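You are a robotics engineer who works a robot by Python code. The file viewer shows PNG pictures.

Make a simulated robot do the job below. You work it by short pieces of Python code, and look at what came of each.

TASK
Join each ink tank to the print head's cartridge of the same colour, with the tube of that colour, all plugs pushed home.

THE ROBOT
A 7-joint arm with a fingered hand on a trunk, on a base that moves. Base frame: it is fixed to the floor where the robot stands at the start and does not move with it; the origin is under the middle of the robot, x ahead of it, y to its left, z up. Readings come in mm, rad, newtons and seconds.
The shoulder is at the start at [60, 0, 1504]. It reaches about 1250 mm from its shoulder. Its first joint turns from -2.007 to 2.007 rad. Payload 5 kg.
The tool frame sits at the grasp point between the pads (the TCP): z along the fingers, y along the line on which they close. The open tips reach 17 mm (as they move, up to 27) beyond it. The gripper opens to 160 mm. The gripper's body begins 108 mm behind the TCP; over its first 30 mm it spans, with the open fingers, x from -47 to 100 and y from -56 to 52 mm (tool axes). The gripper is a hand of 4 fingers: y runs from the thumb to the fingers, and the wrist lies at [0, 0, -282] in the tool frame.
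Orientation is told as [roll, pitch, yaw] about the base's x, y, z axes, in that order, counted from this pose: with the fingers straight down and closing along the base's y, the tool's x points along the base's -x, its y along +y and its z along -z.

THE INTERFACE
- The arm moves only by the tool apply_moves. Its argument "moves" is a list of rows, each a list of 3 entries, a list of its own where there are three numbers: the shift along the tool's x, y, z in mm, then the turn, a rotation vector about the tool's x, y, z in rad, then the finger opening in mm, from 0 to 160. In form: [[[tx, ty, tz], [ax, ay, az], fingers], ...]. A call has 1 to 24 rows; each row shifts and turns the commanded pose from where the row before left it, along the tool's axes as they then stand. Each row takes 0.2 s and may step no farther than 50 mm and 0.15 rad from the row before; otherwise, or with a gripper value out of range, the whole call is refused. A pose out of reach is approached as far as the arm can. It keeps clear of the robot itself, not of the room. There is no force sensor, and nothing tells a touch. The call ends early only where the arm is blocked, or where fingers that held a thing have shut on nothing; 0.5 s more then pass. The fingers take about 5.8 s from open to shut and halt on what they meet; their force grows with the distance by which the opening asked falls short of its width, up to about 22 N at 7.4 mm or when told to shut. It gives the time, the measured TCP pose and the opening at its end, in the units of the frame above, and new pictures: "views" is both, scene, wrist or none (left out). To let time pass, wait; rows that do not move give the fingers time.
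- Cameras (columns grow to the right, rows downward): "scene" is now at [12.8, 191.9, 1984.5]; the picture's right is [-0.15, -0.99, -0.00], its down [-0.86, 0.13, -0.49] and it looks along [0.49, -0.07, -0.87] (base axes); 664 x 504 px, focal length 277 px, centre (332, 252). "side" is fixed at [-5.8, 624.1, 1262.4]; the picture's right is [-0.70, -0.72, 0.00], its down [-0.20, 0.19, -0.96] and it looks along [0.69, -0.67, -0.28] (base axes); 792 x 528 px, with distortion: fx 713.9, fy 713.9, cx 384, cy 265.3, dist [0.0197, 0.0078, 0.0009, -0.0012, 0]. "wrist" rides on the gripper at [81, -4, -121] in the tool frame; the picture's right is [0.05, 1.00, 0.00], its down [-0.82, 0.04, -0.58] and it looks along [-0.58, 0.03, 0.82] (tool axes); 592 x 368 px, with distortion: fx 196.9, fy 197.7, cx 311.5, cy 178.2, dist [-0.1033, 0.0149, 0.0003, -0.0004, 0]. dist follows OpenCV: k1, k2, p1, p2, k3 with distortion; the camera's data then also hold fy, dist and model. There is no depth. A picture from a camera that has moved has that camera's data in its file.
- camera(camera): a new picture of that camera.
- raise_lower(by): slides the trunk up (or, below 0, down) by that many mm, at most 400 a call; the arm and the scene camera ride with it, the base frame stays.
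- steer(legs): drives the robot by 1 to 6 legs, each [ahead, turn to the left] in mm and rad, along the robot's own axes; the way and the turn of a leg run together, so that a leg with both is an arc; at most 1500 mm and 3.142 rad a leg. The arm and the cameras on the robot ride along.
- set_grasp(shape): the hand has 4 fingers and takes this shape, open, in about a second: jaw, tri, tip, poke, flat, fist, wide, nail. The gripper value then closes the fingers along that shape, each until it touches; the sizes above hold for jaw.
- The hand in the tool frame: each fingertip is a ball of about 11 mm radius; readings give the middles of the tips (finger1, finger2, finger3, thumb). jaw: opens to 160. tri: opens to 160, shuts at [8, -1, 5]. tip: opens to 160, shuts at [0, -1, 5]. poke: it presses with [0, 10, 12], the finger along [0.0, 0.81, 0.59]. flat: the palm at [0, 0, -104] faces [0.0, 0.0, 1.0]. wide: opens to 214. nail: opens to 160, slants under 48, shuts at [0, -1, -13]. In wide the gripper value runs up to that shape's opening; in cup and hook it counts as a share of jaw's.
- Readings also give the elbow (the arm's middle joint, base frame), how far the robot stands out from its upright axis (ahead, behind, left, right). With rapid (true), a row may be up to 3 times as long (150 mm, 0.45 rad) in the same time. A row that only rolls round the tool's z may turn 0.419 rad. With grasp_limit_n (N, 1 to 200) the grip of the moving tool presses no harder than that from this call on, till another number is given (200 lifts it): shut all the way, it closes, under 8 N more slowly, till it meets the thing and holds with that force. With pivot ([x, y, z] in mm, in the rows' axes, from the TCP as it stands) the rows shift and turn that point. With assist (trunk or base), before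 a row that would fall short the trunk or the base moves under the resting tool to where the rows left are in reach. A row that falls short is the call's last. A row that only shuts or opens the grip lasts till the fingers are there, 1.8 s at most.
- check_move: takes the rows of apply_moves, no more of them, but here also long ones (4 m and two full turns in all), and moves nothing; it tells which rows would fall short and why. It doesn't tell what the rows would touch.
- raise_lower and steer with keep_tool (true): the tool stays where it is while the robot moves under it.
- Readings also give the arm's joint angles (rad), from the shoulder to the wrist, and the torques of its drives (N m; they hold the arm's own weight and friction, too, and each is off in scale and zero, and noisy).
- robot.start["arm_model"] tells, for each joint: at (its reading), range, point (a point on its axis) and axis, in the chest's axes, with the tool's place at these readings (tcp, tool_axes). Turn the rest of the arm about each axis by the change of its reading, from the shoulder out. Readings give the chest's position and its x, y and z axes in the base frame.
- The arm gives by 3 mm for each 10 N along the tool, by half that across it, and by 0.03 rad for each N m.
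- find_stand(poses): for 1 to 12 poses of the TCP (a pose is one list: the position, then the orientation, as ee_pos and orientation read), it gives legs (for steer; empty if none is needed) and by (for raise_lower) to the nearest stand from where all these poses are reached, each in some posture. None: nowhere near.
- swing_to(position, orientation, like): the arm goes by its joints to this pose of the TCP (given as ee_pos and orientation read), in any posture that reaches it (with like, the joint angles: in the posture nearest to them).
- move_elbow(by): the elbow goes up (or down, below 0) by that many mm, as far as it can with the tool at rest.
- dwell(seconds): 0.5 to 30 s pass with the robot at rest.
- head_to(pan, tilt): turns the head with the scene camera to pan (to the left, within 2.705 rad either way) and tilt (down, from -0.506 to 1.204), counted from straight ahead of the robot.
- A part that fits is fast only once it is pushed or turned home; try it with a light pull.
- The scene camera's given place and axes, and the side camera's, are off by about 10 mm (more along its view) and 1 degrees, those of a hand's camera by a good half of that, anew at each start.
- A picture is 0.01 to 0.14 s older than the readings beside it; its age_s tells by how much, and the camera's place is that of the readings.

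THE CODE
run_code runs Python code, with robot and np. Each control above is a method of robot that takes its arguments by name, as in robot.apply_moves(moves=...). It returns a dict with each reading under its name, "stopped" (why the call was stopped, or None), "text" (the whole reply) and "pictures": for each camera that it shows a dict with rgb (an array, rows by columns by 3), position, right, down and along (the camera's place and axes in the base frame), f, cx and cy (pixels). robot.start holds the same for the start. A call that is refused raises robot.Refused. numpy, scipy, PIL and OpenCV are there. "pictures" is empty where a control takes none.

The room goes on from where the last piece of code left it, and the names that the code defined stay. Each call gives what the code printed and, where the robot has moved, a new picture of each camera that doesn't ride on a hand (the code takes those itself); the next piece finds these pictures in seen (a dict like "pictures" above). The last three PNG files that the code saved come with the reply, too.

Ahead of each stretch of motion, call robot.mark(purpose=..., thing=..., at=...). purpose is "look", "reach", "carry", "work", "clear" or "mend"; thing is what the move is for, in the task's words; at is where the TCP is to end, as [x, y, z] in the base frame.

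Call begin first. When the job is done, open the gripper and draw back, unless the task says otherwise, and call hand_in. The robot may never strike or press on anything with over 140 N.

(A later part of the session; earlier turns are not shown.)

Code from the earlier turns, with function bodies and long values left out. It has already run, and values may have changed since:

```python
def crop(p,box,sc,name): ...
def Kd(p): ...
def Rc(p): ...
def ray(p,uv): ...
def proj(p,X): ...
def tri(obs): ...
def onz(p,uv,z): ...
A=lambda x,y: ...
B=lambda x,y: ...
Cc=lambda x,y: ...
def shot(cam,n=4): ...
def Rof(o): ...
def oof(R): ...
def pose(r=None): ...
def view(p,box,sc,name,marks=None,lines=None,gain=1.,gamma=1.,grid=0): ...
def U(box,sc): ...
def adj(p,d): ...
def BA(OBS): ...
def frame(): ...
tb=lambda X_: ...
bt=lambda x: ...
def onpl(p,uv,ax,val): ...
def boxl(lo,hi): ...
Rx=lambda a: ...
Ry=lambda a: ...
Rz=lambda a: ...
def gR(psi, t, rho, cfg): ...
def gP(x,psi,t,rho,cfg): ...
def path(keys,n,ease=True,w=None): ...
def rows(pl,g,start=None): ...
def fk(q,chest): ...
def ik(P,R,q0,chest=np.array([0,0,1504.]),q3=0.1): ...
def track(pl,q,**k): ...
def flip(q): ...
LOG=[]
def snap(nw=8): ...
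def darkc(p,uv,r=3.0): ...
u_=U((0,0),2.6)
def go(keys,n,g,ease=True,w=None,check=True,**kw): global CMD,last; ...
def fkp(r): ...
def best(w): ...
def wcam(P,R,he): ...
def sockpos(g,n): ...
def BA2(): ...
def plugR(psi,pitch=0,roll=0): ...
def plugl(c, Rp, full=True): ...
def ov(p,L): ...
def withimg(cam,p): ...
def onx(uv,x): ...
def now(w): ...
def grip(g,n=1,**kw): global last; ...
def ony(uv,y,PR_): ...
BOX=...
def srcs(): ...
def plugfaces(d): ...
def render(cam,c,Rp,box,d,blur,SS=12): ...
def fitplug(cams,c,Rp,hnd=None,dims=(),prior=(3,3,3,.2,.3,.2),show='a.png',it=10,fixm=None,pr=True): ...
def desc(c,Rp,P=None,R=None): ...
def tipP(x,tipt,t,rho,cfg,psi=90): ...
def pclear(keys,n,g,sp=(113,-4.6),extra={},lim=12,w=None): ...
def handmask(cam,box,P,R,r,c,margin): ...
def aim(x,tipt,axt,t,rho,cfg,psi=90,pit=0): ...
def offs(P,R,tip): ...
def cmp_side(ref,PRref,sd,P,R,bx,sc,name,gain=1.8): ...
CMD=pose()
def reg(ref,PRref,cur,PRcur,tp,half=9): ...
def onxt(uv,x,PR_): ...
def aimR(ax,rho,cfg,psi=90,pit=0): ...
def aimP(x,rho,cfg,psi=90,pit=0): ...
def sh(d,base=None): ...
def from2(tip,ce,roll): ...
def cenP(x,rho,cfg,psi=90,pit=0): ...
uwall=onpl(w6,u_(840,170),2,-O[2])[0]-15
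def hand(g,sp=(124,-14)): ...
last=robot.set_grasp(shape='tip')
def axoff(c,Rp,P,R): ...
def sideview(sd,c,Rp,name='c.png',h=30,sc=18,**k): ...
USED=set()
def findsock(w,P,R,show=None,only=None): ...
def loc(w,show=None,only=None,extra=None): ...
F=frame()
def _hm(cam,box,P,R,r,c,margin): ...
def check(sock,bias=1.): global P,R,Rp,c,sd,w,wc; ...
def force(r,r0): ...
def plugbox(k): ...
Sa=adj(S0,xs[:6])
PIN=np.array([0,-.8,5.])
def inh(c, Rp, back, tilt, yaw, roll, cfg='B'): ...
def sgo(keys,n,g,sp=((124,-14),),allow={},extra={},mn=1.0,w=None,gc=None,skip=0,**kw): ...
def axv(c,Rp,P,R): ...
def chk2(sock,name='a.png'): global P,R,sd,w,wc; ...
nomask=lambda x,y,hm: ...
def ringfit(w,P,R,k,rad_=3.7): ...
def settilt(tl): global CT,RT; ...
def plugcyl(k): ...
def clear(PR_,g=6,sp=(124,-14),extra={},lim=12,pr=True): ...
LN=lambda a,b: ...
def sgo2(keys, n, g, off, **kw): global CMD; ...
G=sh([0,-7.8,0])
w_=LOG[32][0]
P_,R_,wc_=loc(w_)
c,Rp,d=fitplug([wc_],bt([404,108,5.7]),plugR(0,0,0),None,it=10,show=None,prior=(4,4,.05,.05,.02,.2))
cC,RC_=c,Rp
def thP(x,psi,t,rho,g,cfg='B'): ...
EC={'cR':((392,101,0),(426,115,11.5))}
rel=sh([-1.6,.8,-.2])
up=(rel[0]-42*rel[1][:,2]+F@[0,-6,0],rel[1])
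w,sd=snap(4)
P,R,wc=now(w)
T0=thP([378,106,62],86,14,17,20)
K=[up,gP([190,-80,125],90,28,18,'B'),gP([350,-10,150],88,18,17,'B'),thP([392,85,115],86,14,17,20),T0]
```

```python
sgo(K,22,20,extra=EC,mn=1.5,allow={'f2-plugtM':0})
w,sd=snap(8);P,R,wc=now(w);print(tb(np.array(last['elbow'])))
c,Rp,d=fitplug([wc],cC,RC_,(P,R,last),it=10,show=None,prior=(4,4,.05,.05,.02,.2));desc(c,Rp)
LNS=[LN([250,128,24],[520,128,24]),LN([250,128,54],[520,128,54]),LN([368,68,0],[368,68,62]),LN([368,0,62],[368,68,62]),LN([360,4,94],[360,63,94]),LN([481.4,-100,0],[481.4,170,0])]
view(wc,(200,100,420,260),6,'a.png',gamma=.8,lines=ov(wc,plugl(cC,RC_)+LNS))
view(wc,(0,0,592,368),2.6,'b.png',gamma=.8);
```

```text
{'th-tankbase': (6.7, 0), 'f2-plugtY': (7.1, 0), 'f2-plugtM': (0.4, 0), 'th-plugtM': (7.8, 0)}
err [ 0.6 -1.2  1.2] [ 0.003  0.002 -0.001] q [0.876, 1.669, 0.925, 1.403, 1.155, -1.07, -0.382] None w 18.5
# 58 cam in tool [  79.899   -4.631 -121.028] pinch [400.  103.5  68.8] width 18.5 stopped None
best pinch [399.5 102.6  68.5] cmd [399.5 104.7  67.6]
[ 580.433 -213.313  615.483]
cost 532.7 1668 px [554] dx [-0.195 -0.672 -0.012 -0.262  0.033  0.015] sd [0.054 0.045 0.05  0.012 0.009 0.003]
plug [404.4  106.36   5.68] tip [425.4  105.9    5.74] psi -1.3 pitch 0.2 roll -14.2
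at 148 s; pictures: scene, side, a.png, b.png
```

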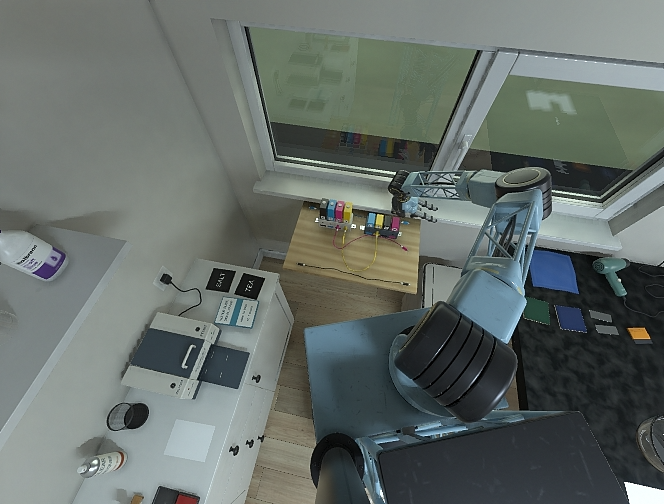

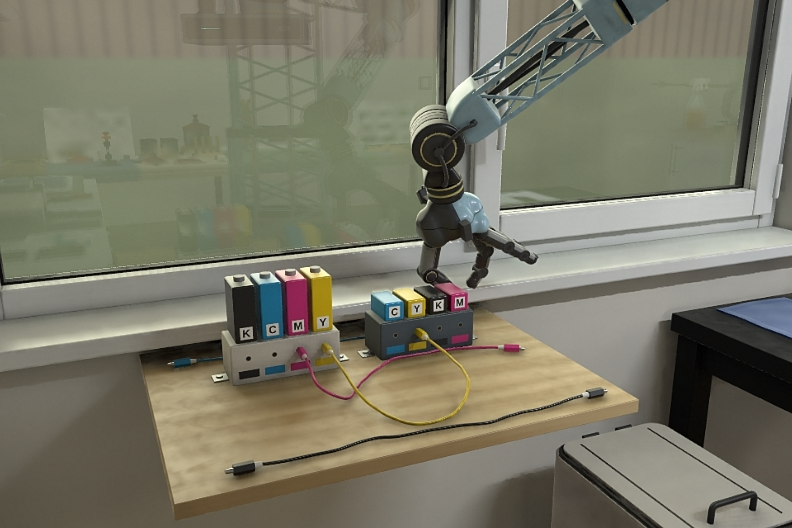

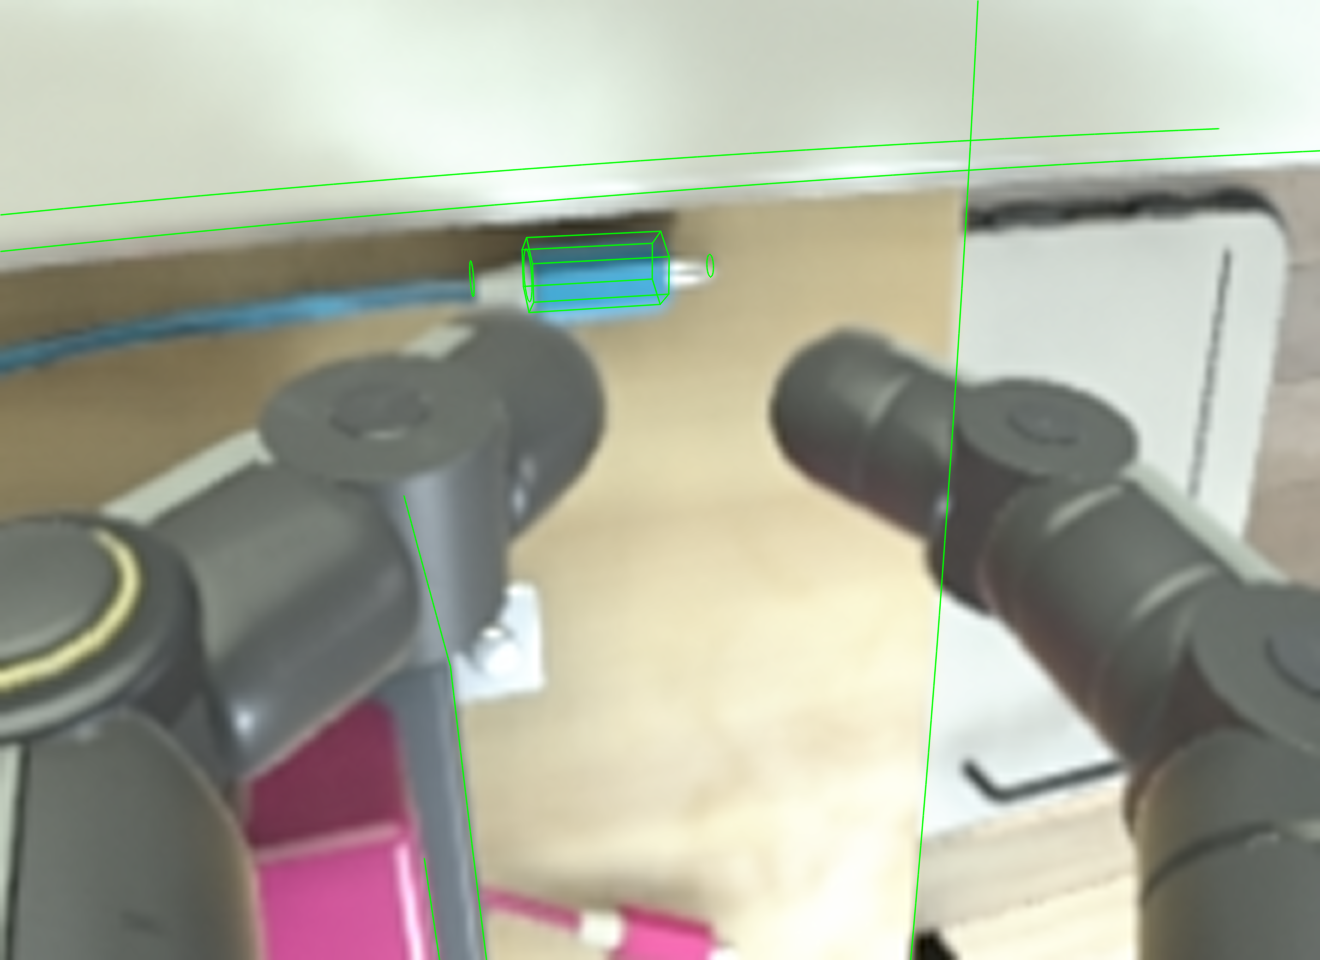

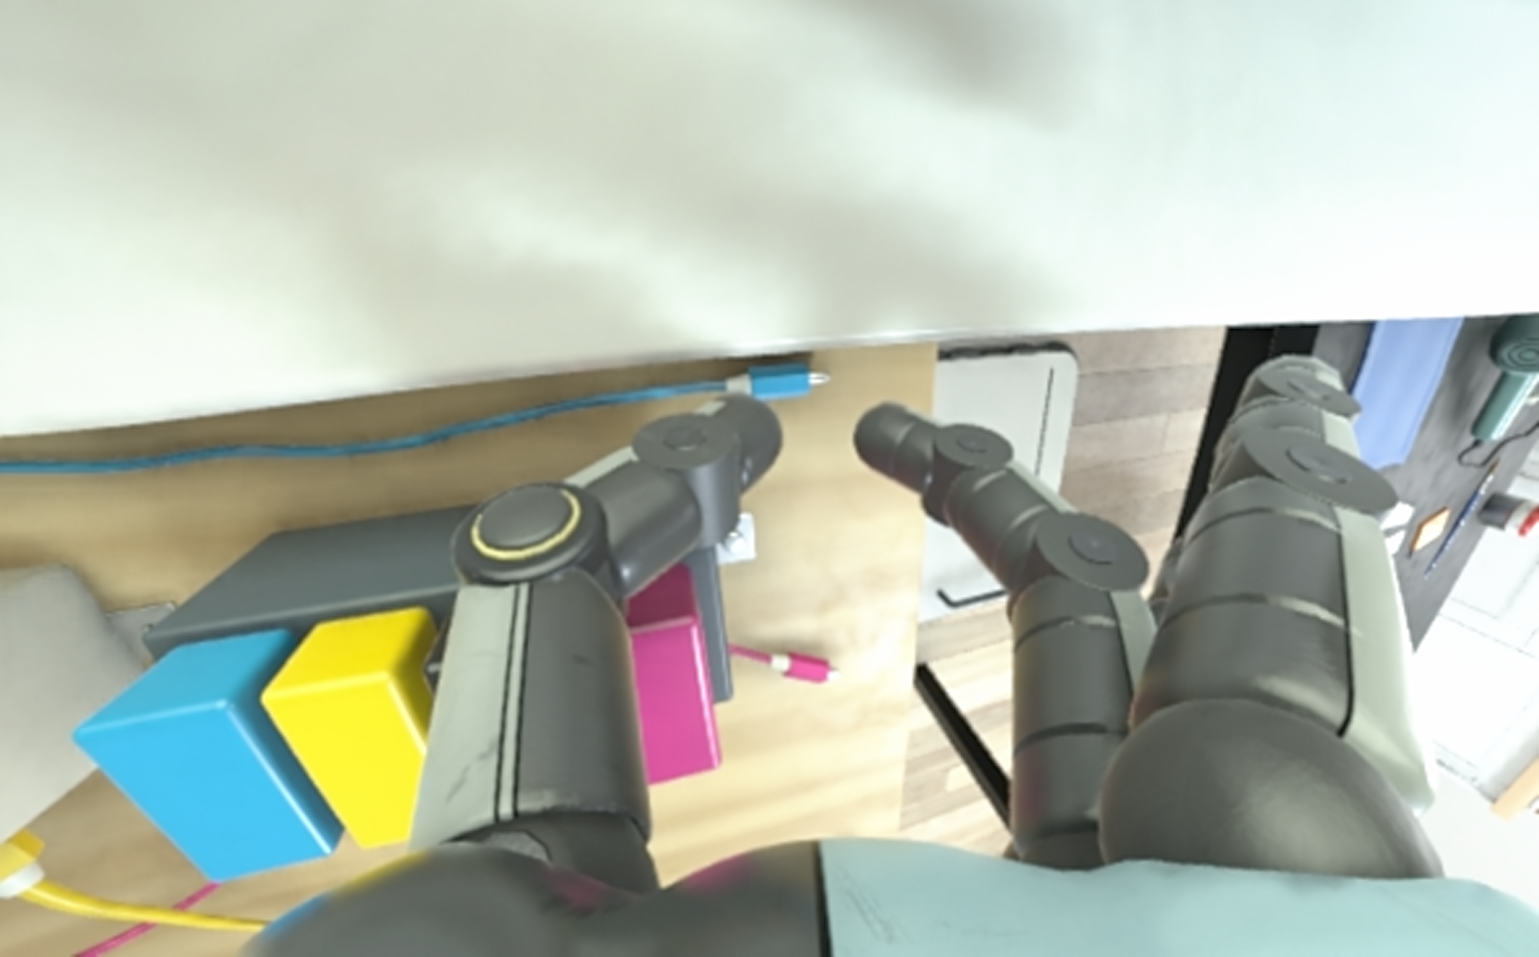

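```python
u=U((200,100),6)
for q in((470,290),(400,295),(300,308),(200,322),(100,339),(10,357)):print(onpl(wc,u(*q),2,3.5).round(1),end=' ')
print()
for q in((900,193),(600,214),(300,239),(20,270)):print(onpl(wc,u(*q),2,53).round(1),onpl(wc,u(*q),2,30).round(1))
print(onpl(wc,u_(275,533),2,0),onpl(wc,u_(470,507),2,0),onpl(wc,u_(65,567),2,0))
BOX['sill']=((-350,126.3,24),(1500,260,54));EC={'cR':((392.6,100,0),(425.5,113,11.5))}
OFF=offs(P,R,PIN);print(OFF)
PT=[([362,111,50],86,14,16),([360,111.3,28],86,14,16),([360,113,14.3],86,14,16),([372,106,14],80,11,16),([388,94,14],62,7,15),([404,76,14],38,2,12),([422,60,14],12,-2,7)]
for x,ps,t,rho in PT: print(x,clear(thP(x,ps,t,rho,20),20,lim=10,pr=False))
```

```text
[382.9 105.5   3.5] [371.  105.9   3.5] [354.4 105.4   3.5] [338.3 104.9   3.5] [322.4 104.    3.5] [308.2 102.8   3.5] 
[438.  125.3  53. ] [450.4 121.   30. ]
[394.3 125.6  53. ] [400.  121.4  30. ]
[356.2 125.8  53. ] [356.1 121.6  30. ]
[323.5 125.4  53. ] [318.4 121.2  30. ]
[206.839  68.861   0.   ] [279.256  67.985   0.   ] [136.348  67.41    0.   ]
[-0.057  2.157 -0.965]
[362, 111, 50] {'f2-sill': 7.9, 'th-sill': 2.3}
[360, 111.3, 28] {'f2-sill': 6.5, 'th-sill': 2.0}
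[360, 113, 14.3] {'th-table': 1.3, 'f2-sill': 4.8, 'th-sill': 1.7}
[372, 106, 14] {'th-table': 1.0, 'th-sill': 7.3}
[388, 94, 14] {'th-table': 1.0, 'th-sill': 3.2}
[404, 76, 14] {'th-table': 1.0, 'th-sill': 4.9}
[422, 60, 14] {'f2-table': 6.4, 'th-table': 1.0}
at 148 s; pictures: none, as the robot has not moved
```

```python
BOX['sill']=((-350,125.8,24),(1500,260,54))
PT=[([368,110,50],86,14,16),([365,110.8,28],86,14,16),([365,112.8,14.6],86,14,16),([370,104,14.2],81,11,16),([384,92,14.2],66,8,15),([400,74,14.2],42,3,13)]
K=[thP(np.array(x)+OFF,ps,t,rho,20) for x,ps,t,rho in PT]
robot.mark(purpose='carry',thing='cyan tube, plug for the print head',at=K[-1][0].tolist())
sgo2(K,22,20,OFF,mn=.8,w=[2,3,3,3,4,6])
w,sd=snap(8);P,R,wc=now(w);print(last['fingertips'])
view(wc,(200,100,420,260),6,'a.png',gamma=.8)
view(wc,(0,0,592,368),2.6,'b.png',gamma=.8);
```

```text
{'th-sill': (1.4, 6), 'f2-sill': (4.5, 8), 'th-table': (1.2, 11)}
err [ 0.9 -0.1  1.9] [ 0.004 -0.003  0.001] q [0.892, 1.827, 1.068, 1.136, 1.468, -1.236, -0.019] None w 19.3
# 59 cam in tool [  80.411   -5.799 -119.722] pinch [415.5  59.8  19.1] width 19.3 stopped None
best pinch [414.9  60.4  18.6] cmd [414.6  59.9  17.3]
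[[29.5, 123.1, -13.6], [0.1, 21.3, 7.1], [-29.7, 125.4, -14.6], [-0.3, -23.5, 5.0]]
at 153 s; pictures: scene, side, a.png, b.png
```

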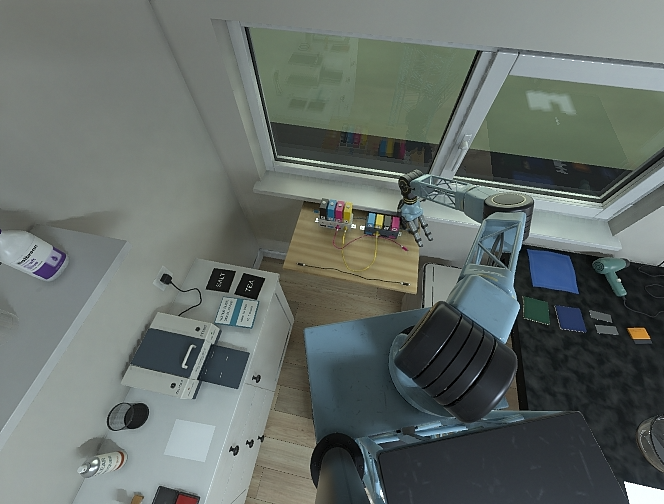

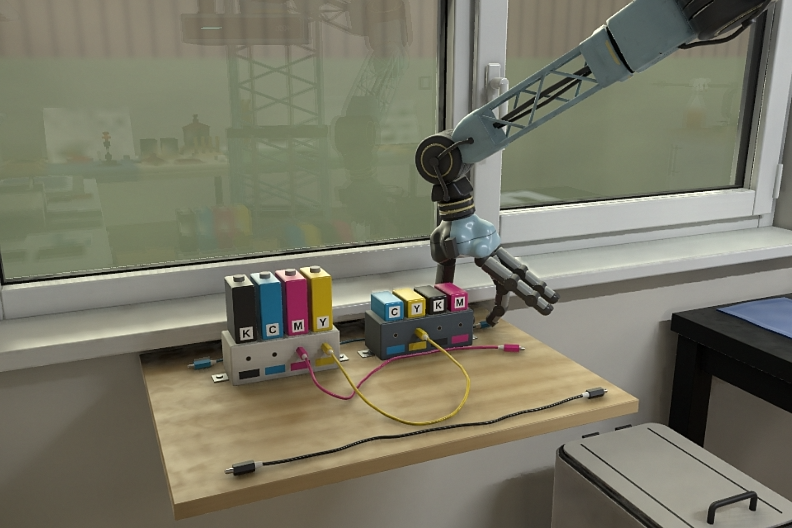

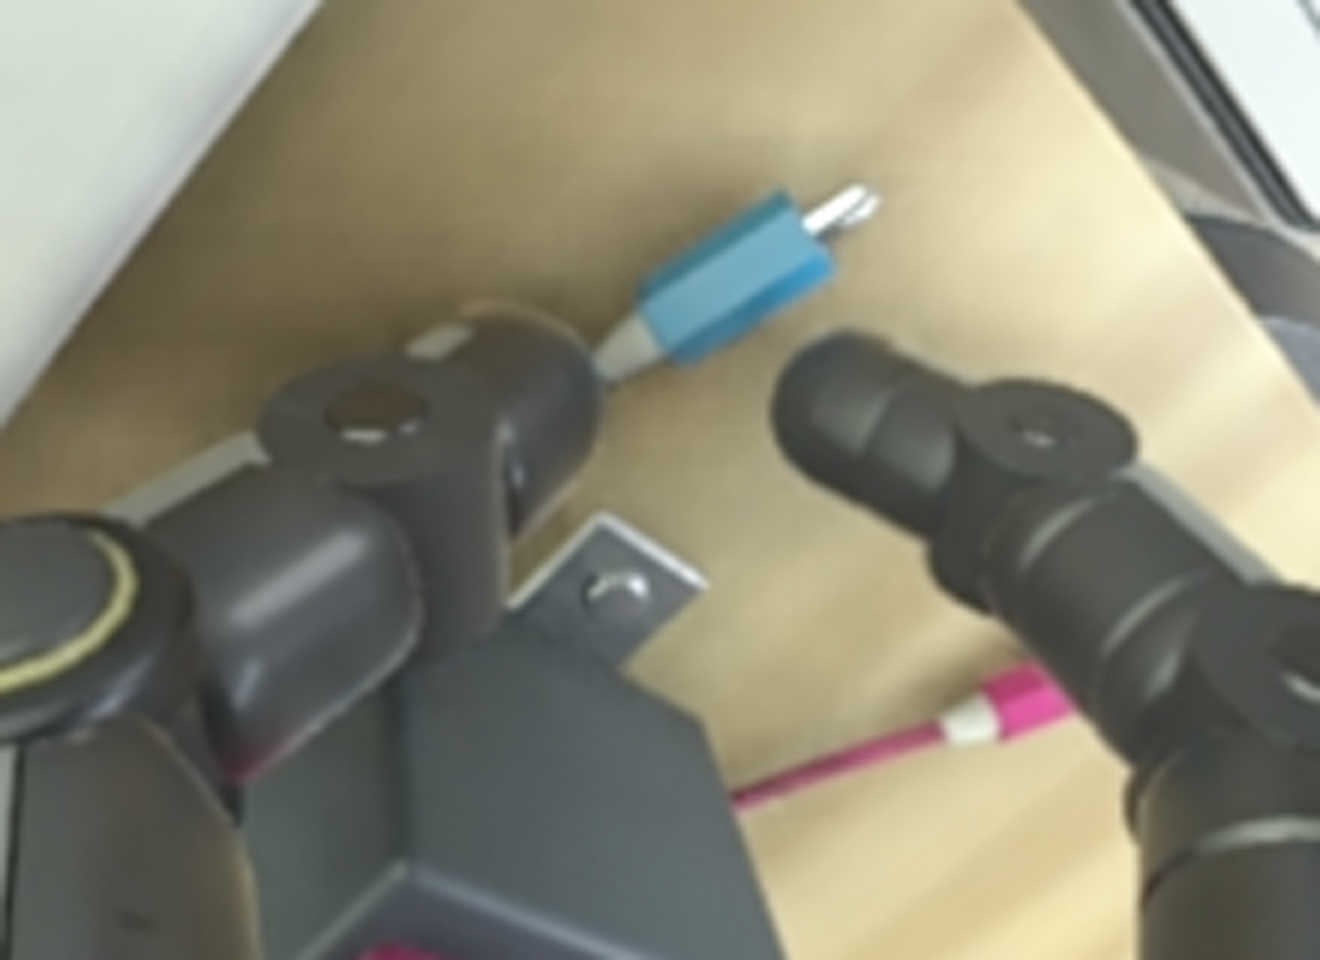

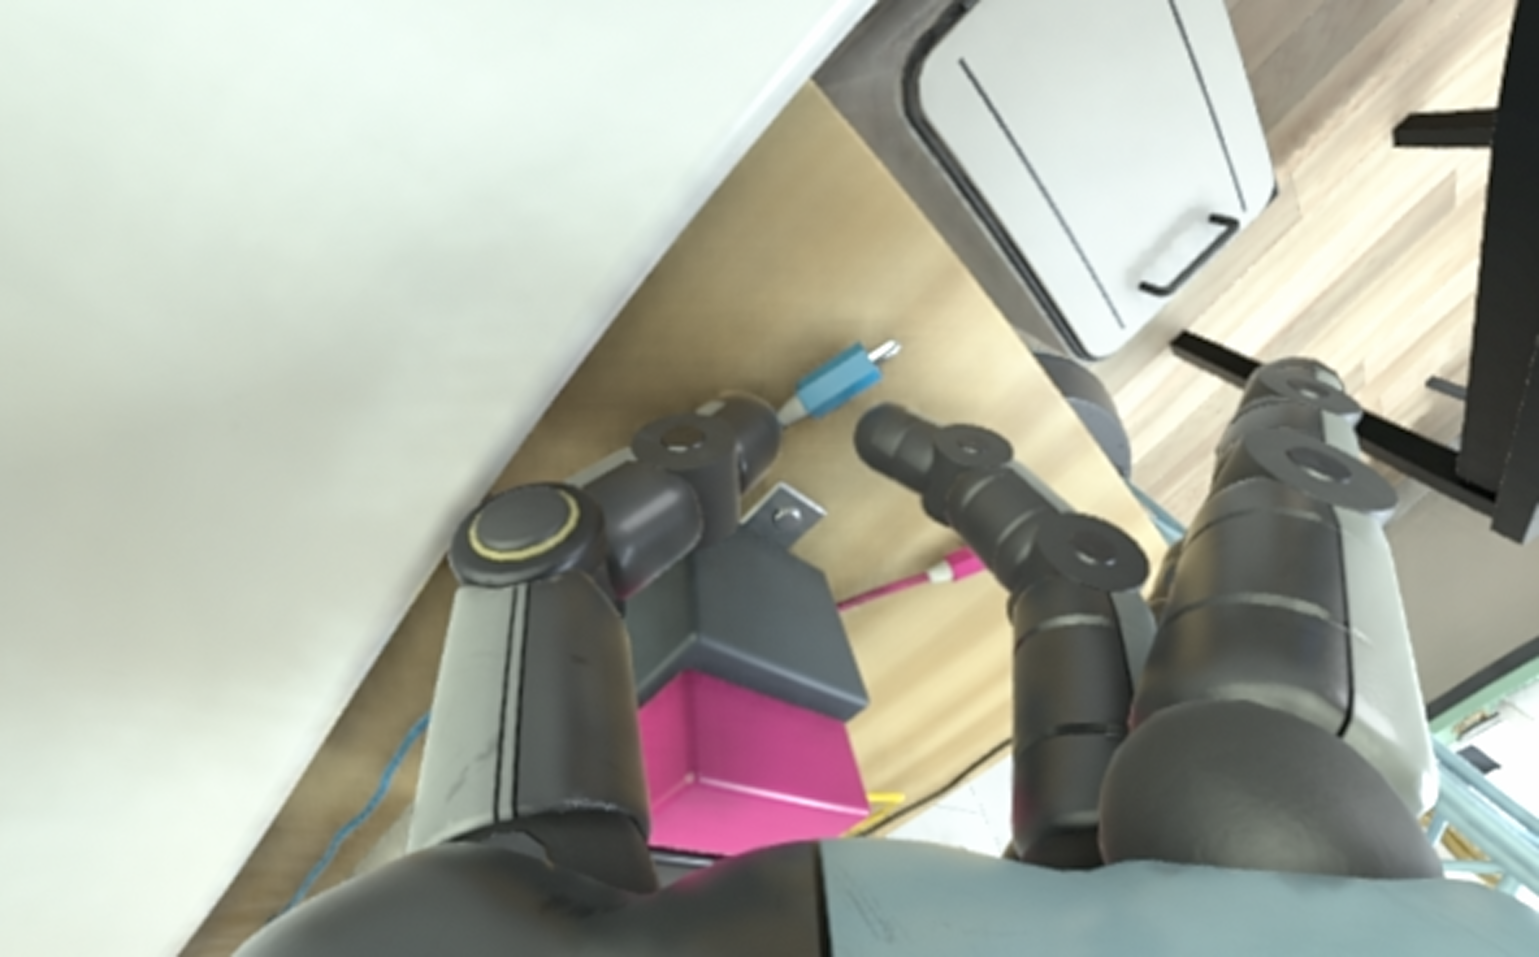

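```python
u=U((200,100),6)
c,Rp=from2(bt(onpl(wc,u(872,195),2,5.7)),bt(onpl(wc,u(602,367),2,5.7)),0)
c,Rp,d=fitplug([wc],c,Rp,(P,R,last),it=10,show=None,prior=(4,4,.3,.1,.05,.2));desc(c,Rp)
TH=np.array([0,-23,4.]);print(tb(P+R@TH),tb(CMD[0]+CMD[1]@TH))
EXM={'mR':((385,-60,0),(435,-35,11.5))}
PT=[([425,61,14.1],18,6,11),([450,53,14.1],3,11,9),([475,47,14.1],-5,15,8)]
K=[thP(np.array(x)+OFF,ps,t,rho,20) for x,ps,t,rho in PT]
robot.mark(purpose='carry',thing='cyan tube, plug for the print head',at=K[-1][0].tolist())
sgo2(K,16,20,OFF,mn=.8,extra=EXM)
w,sd=snap(8);P,R,wc=now(w);print(last['fingertips'])
view(wc,(200,100,420,260),6,'a.png',gamma=.8,lines=ov(wc,LNS[-1:]))
view(withimg(Sa,sd),(470,280,590,360),12,'c.png',gamma=.8);
```

```text
len 42.33178923031171
cost 756.4 2883 px [959] dx [ 0.198  0.493 -0.022  0.473 -0.179  0.167] sd [0.046 0.118 0.217 0.009 0.008 0.007]
plug [430.88  61.09   5.68] tip [451.17  57.95  10.08] psi -8.8 pitch 12.1 roll 25.9
[400.278  76.669  14.583] [399.943  76.157  13.235]
{'th-table': (1.0, 10), 'th-sill': (7.7, 0), 'f2-table': (7.3, 15)}
err [0.2 1.3 2.3] [ 0.002 -0.001  0.001] q [0.981, 1.81, 1.03, 1.227, 1.412, -1.269, 0.81] None w 20.0
# 60 cam in tool [  81.917   -2.176 -120.143] pinch [473.5  28.5  17.6] width 20.0 stopped None
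best pinch [473.4  28.   18. ] cmd [473.3  27.1  15.3]
[[29.5, 123.1, -13.6], [0.1, 21.3, 7.1], [-29.7, 125.4, -14.6], [-0.3, -23.5, 5.0]]
at 157 s; pictures: scene, side, a.png, c.png
```

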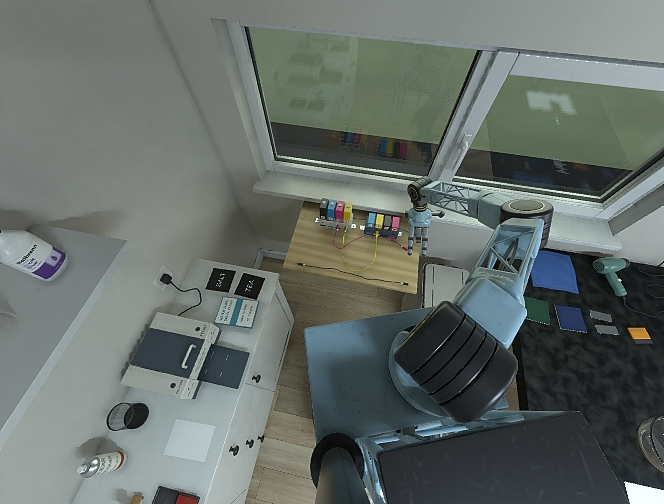

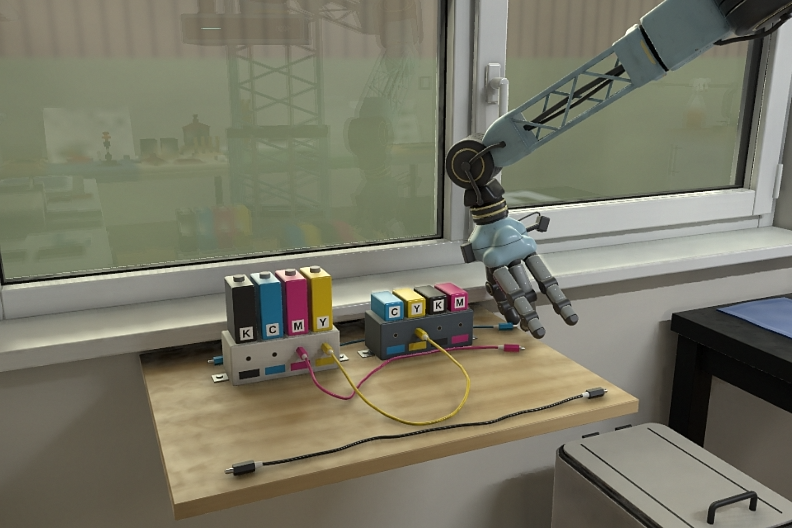

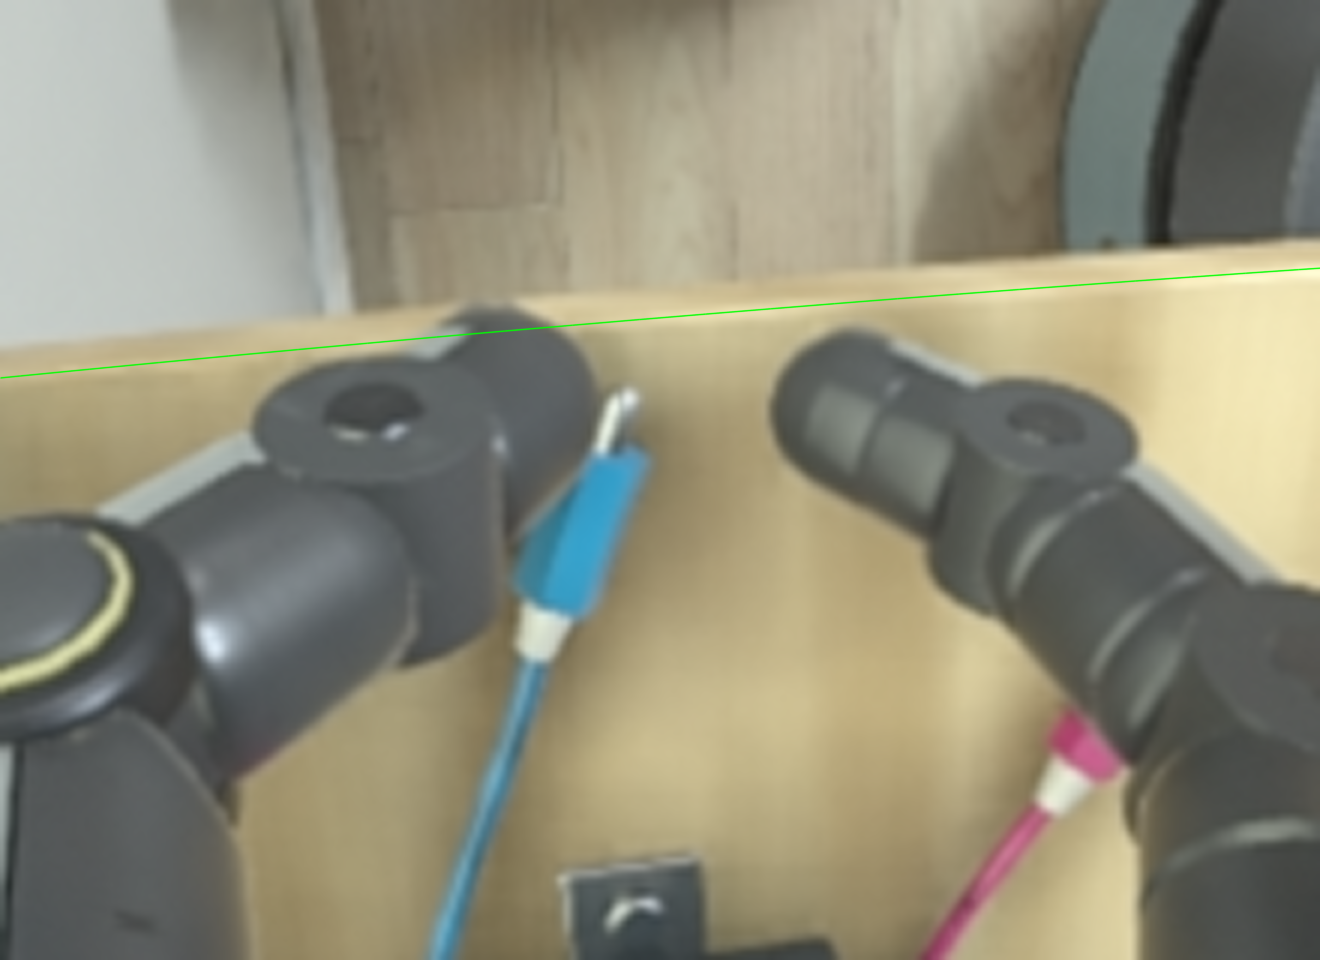

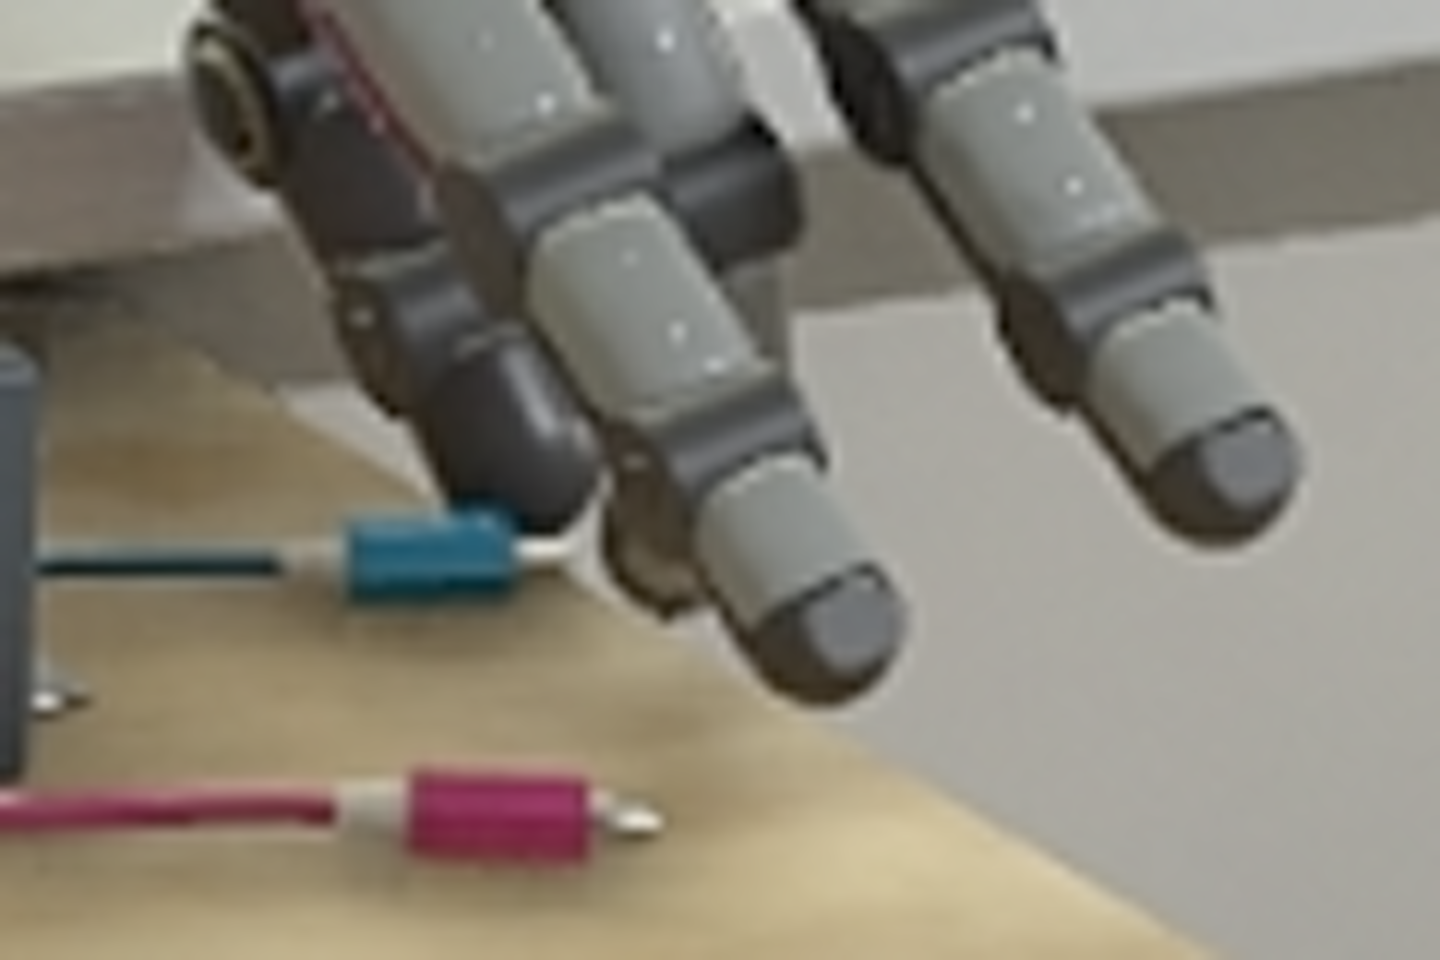

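```python
u=U((200,100),6)
c,Rp=from2(bt(onpl(wc,u(630,390),2,5.7)),bt(onpl(wc,u(538,652),2,5.7)),0)
c,Rp,d=fitplug([wc,withimg(Sa,sd)],c,Rp,(P,R,last),it=10,show=None,prior=(4,4,.3,.1,.02,.2));desc(c,Rp)
OFF=offs(P,R,PIN);print(OFF);OFF=np.array([0,-.6,-1.7])
a=Rp[:,0]@F;x0=tb(c)-23*a;print(x0)
PT=[([466,36,27],-6,12,5),([x0[0]+6,x0[1]-2,26],-7,4,1),([x0[0],x0[1],19],-8,2,0),([x0[0],x0[1],13.3],-8,2,0),([x0[0]+10,x0[1]-2.7,13.3],-9,4,0),([468,41,13.3],-12,15,0)]
K=[gP(np.array(x)+OFF,ps,t,rho,'B') for x,ps,t,rho in PT]
robot.mark(purpose='mend',thing='cyan tube, plug for the print head',at=K[-1][0].tolist())
sgo2(K,22,[20]*3+[4.5]*19,OFF,mn=.8,extra=EXM,w=[2.5,4,1.5,2,2,7],skip=1)
w,sd=snap(8);P,R,wc=now(w);print(last['fingertips'])
view(wc,(240,90,400,230),7,'a.png',gamma=.8,lines=ov(wc,LNS[-1:]))
view(withimg(Sa,sd),(470,280,590,360),12,'c.png',gamma=.8);
```

```text
len 41.63666379771805
cost 601.8 2406 px [565, 235] dx [ 0.629  0.566  0.271  0.051 -0.03   0.02 ] sd [0.039 0.037 0.061 0.008 0.004 0.002]
plug [454.73  41.1    5.97] tip [474.26  33.42   6.6 ] psi -21.5 pitch 1.7 roll 2.9
[-0.101 -0.9   -2.739]
[433.332  49.519   5.281]
{'f2-table': (1.3, 11), 'th-table': (1.3, 11), 'f3-mR': (7.7, 21)}
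err [-1.   1.   3.1] [ 0.001 -0.005  0.003] q [0.998, 1.808, 1.025, 1.286, 1.311, -1.203, 1.038] None w 5.0
# 61 cam in tool [  81.823   -2.334 -120.971] pinch [467.   41.4  14.6] width 5.0 stopped None
best pinch [465.9  41.2  15.1] cmd [468.   40.4  11.6]
[[30.3, 121.2, -11.7], [-0.5, 12.2, 6.6], [-29.7, 125.4, -14.6], [0.0, -15.0, 4.1]]
at 162 s; pictures: scene, side, a.png, c.png
```

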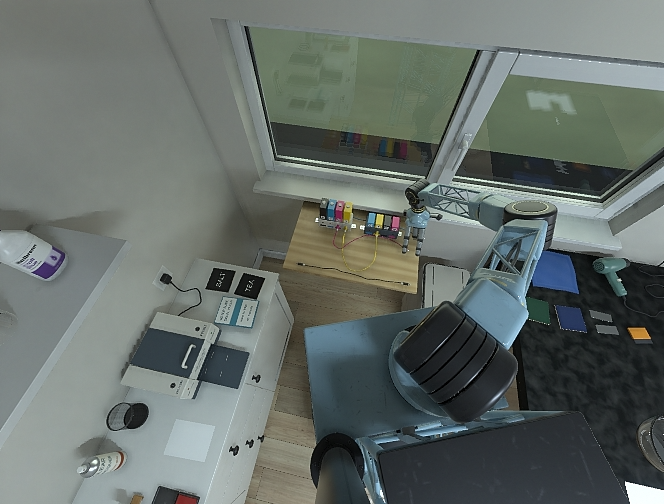

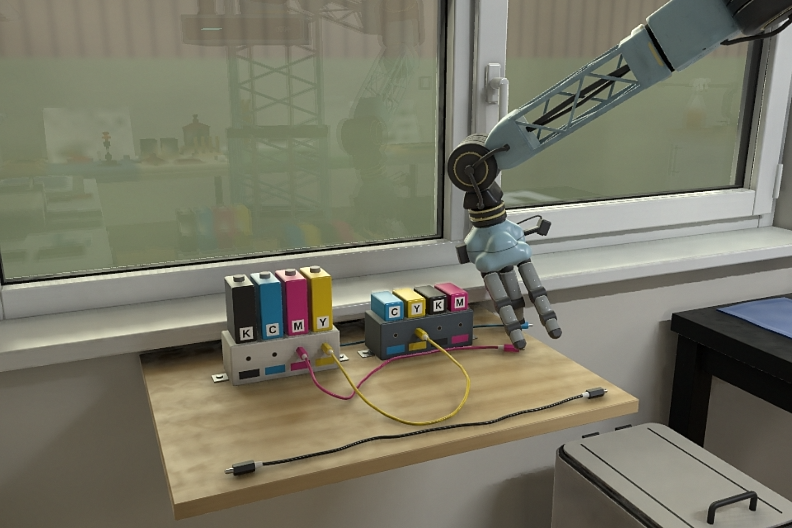

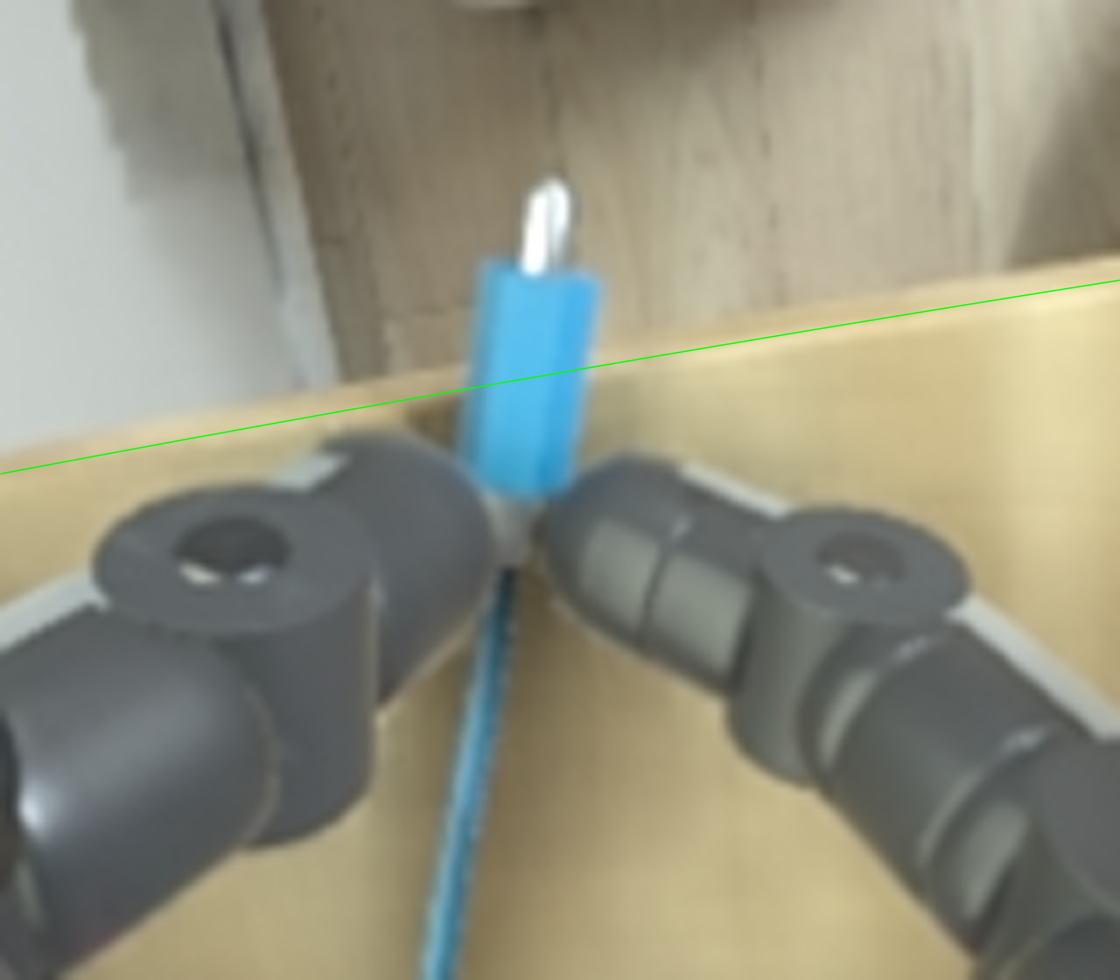

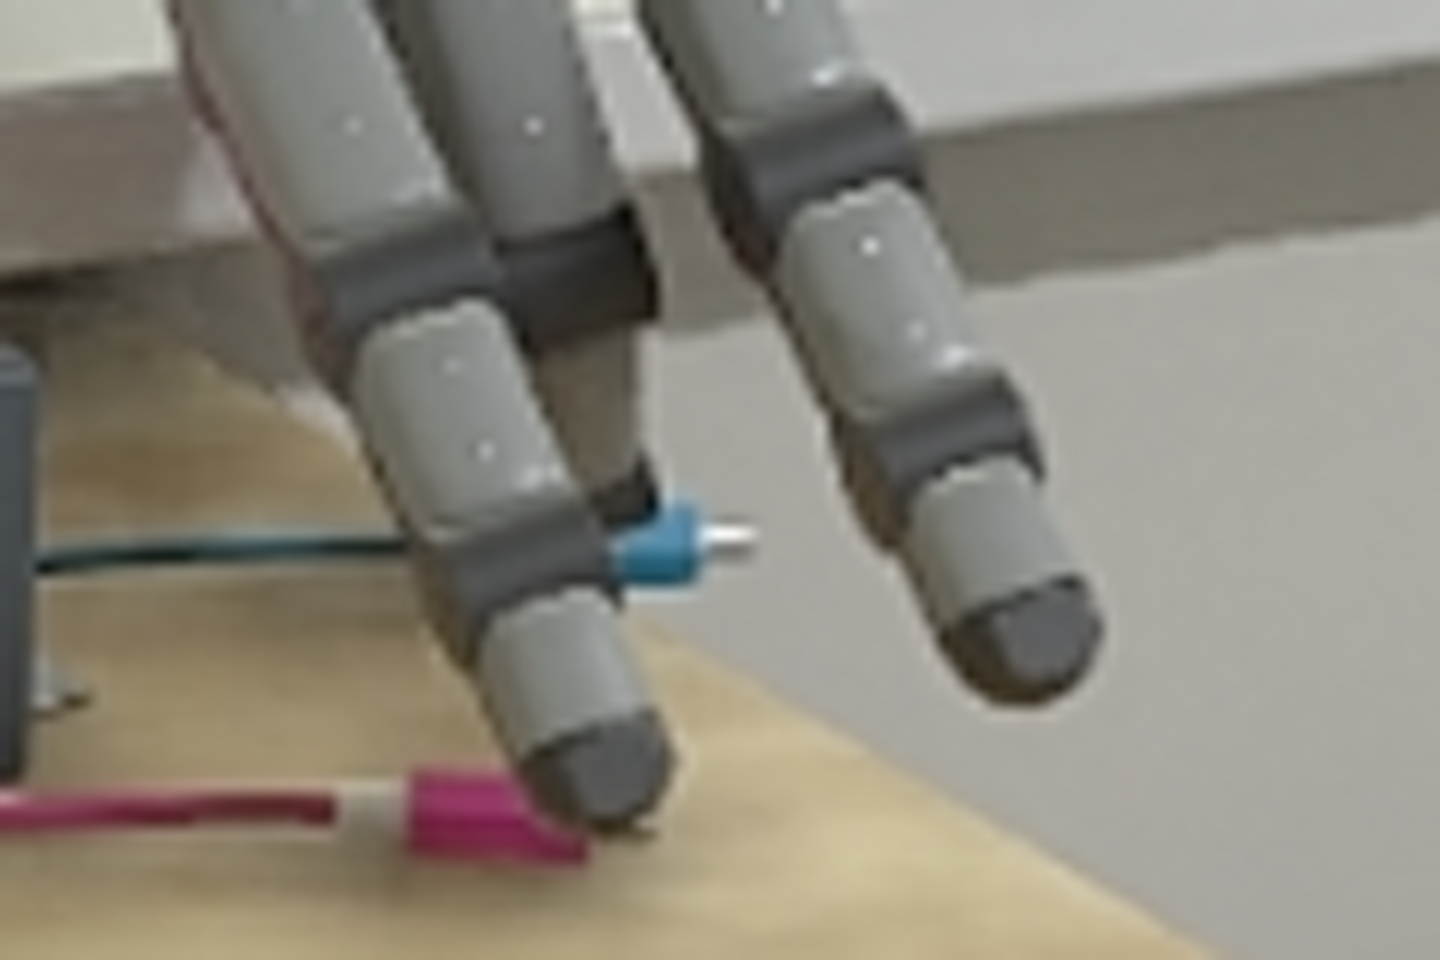

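```python
K=[gP([473,39.3,12.6],-11,16,0,'B'),gP([482,37.2,12.6],-9,17,0,'B'),gP([486,36.3,12],-8,17,1,'B'),gP([490.3,35.3,10.4],-8,17,2,'B')]
sgo2(K,8,[4.5]*4+[1.3]*4,OFF,extra=EXM,mn=-.5,w=[2,3,1.5,2])
w,sd=snap(8);P,R,wc=now(w);print(last['fingertips'])
view(wc,(240,90,400,230),7,'a.png',gamma=.8,lines=ov(wc,LNS[-1:]))
view(withimg(Sa,sd),(470,280,590,360),12,'c.png',gamma=.8);
```

```text
{'f2-table': (1.5, 0), 'th-table': (1.5, 0), 'f3-mR': (8.0, 0)}
err [ 0.4 -0.1  0.3] [ 0.003 -0.001 -0.005] q [1.002, 1.799, 0.997, 1.274, 1.321, -1.213, 0.942] None w 0.1
# 62 cam in tool [  81.399   -3.117 -121.665] pinch [490.7  35.2  10.7] width 0.1 stopped None
best pinch [489.1  35.3  11.7] cmd [490.3  35.3  10.4]
[[29.3, 116.6, -7.2], [-0.1, 7.8, 6.0], [-29.9, 114.7, -7.1], [-0.1, -9.7, 3.6]]
at 164 s; pictures: scene, side, a.png, c.png
```

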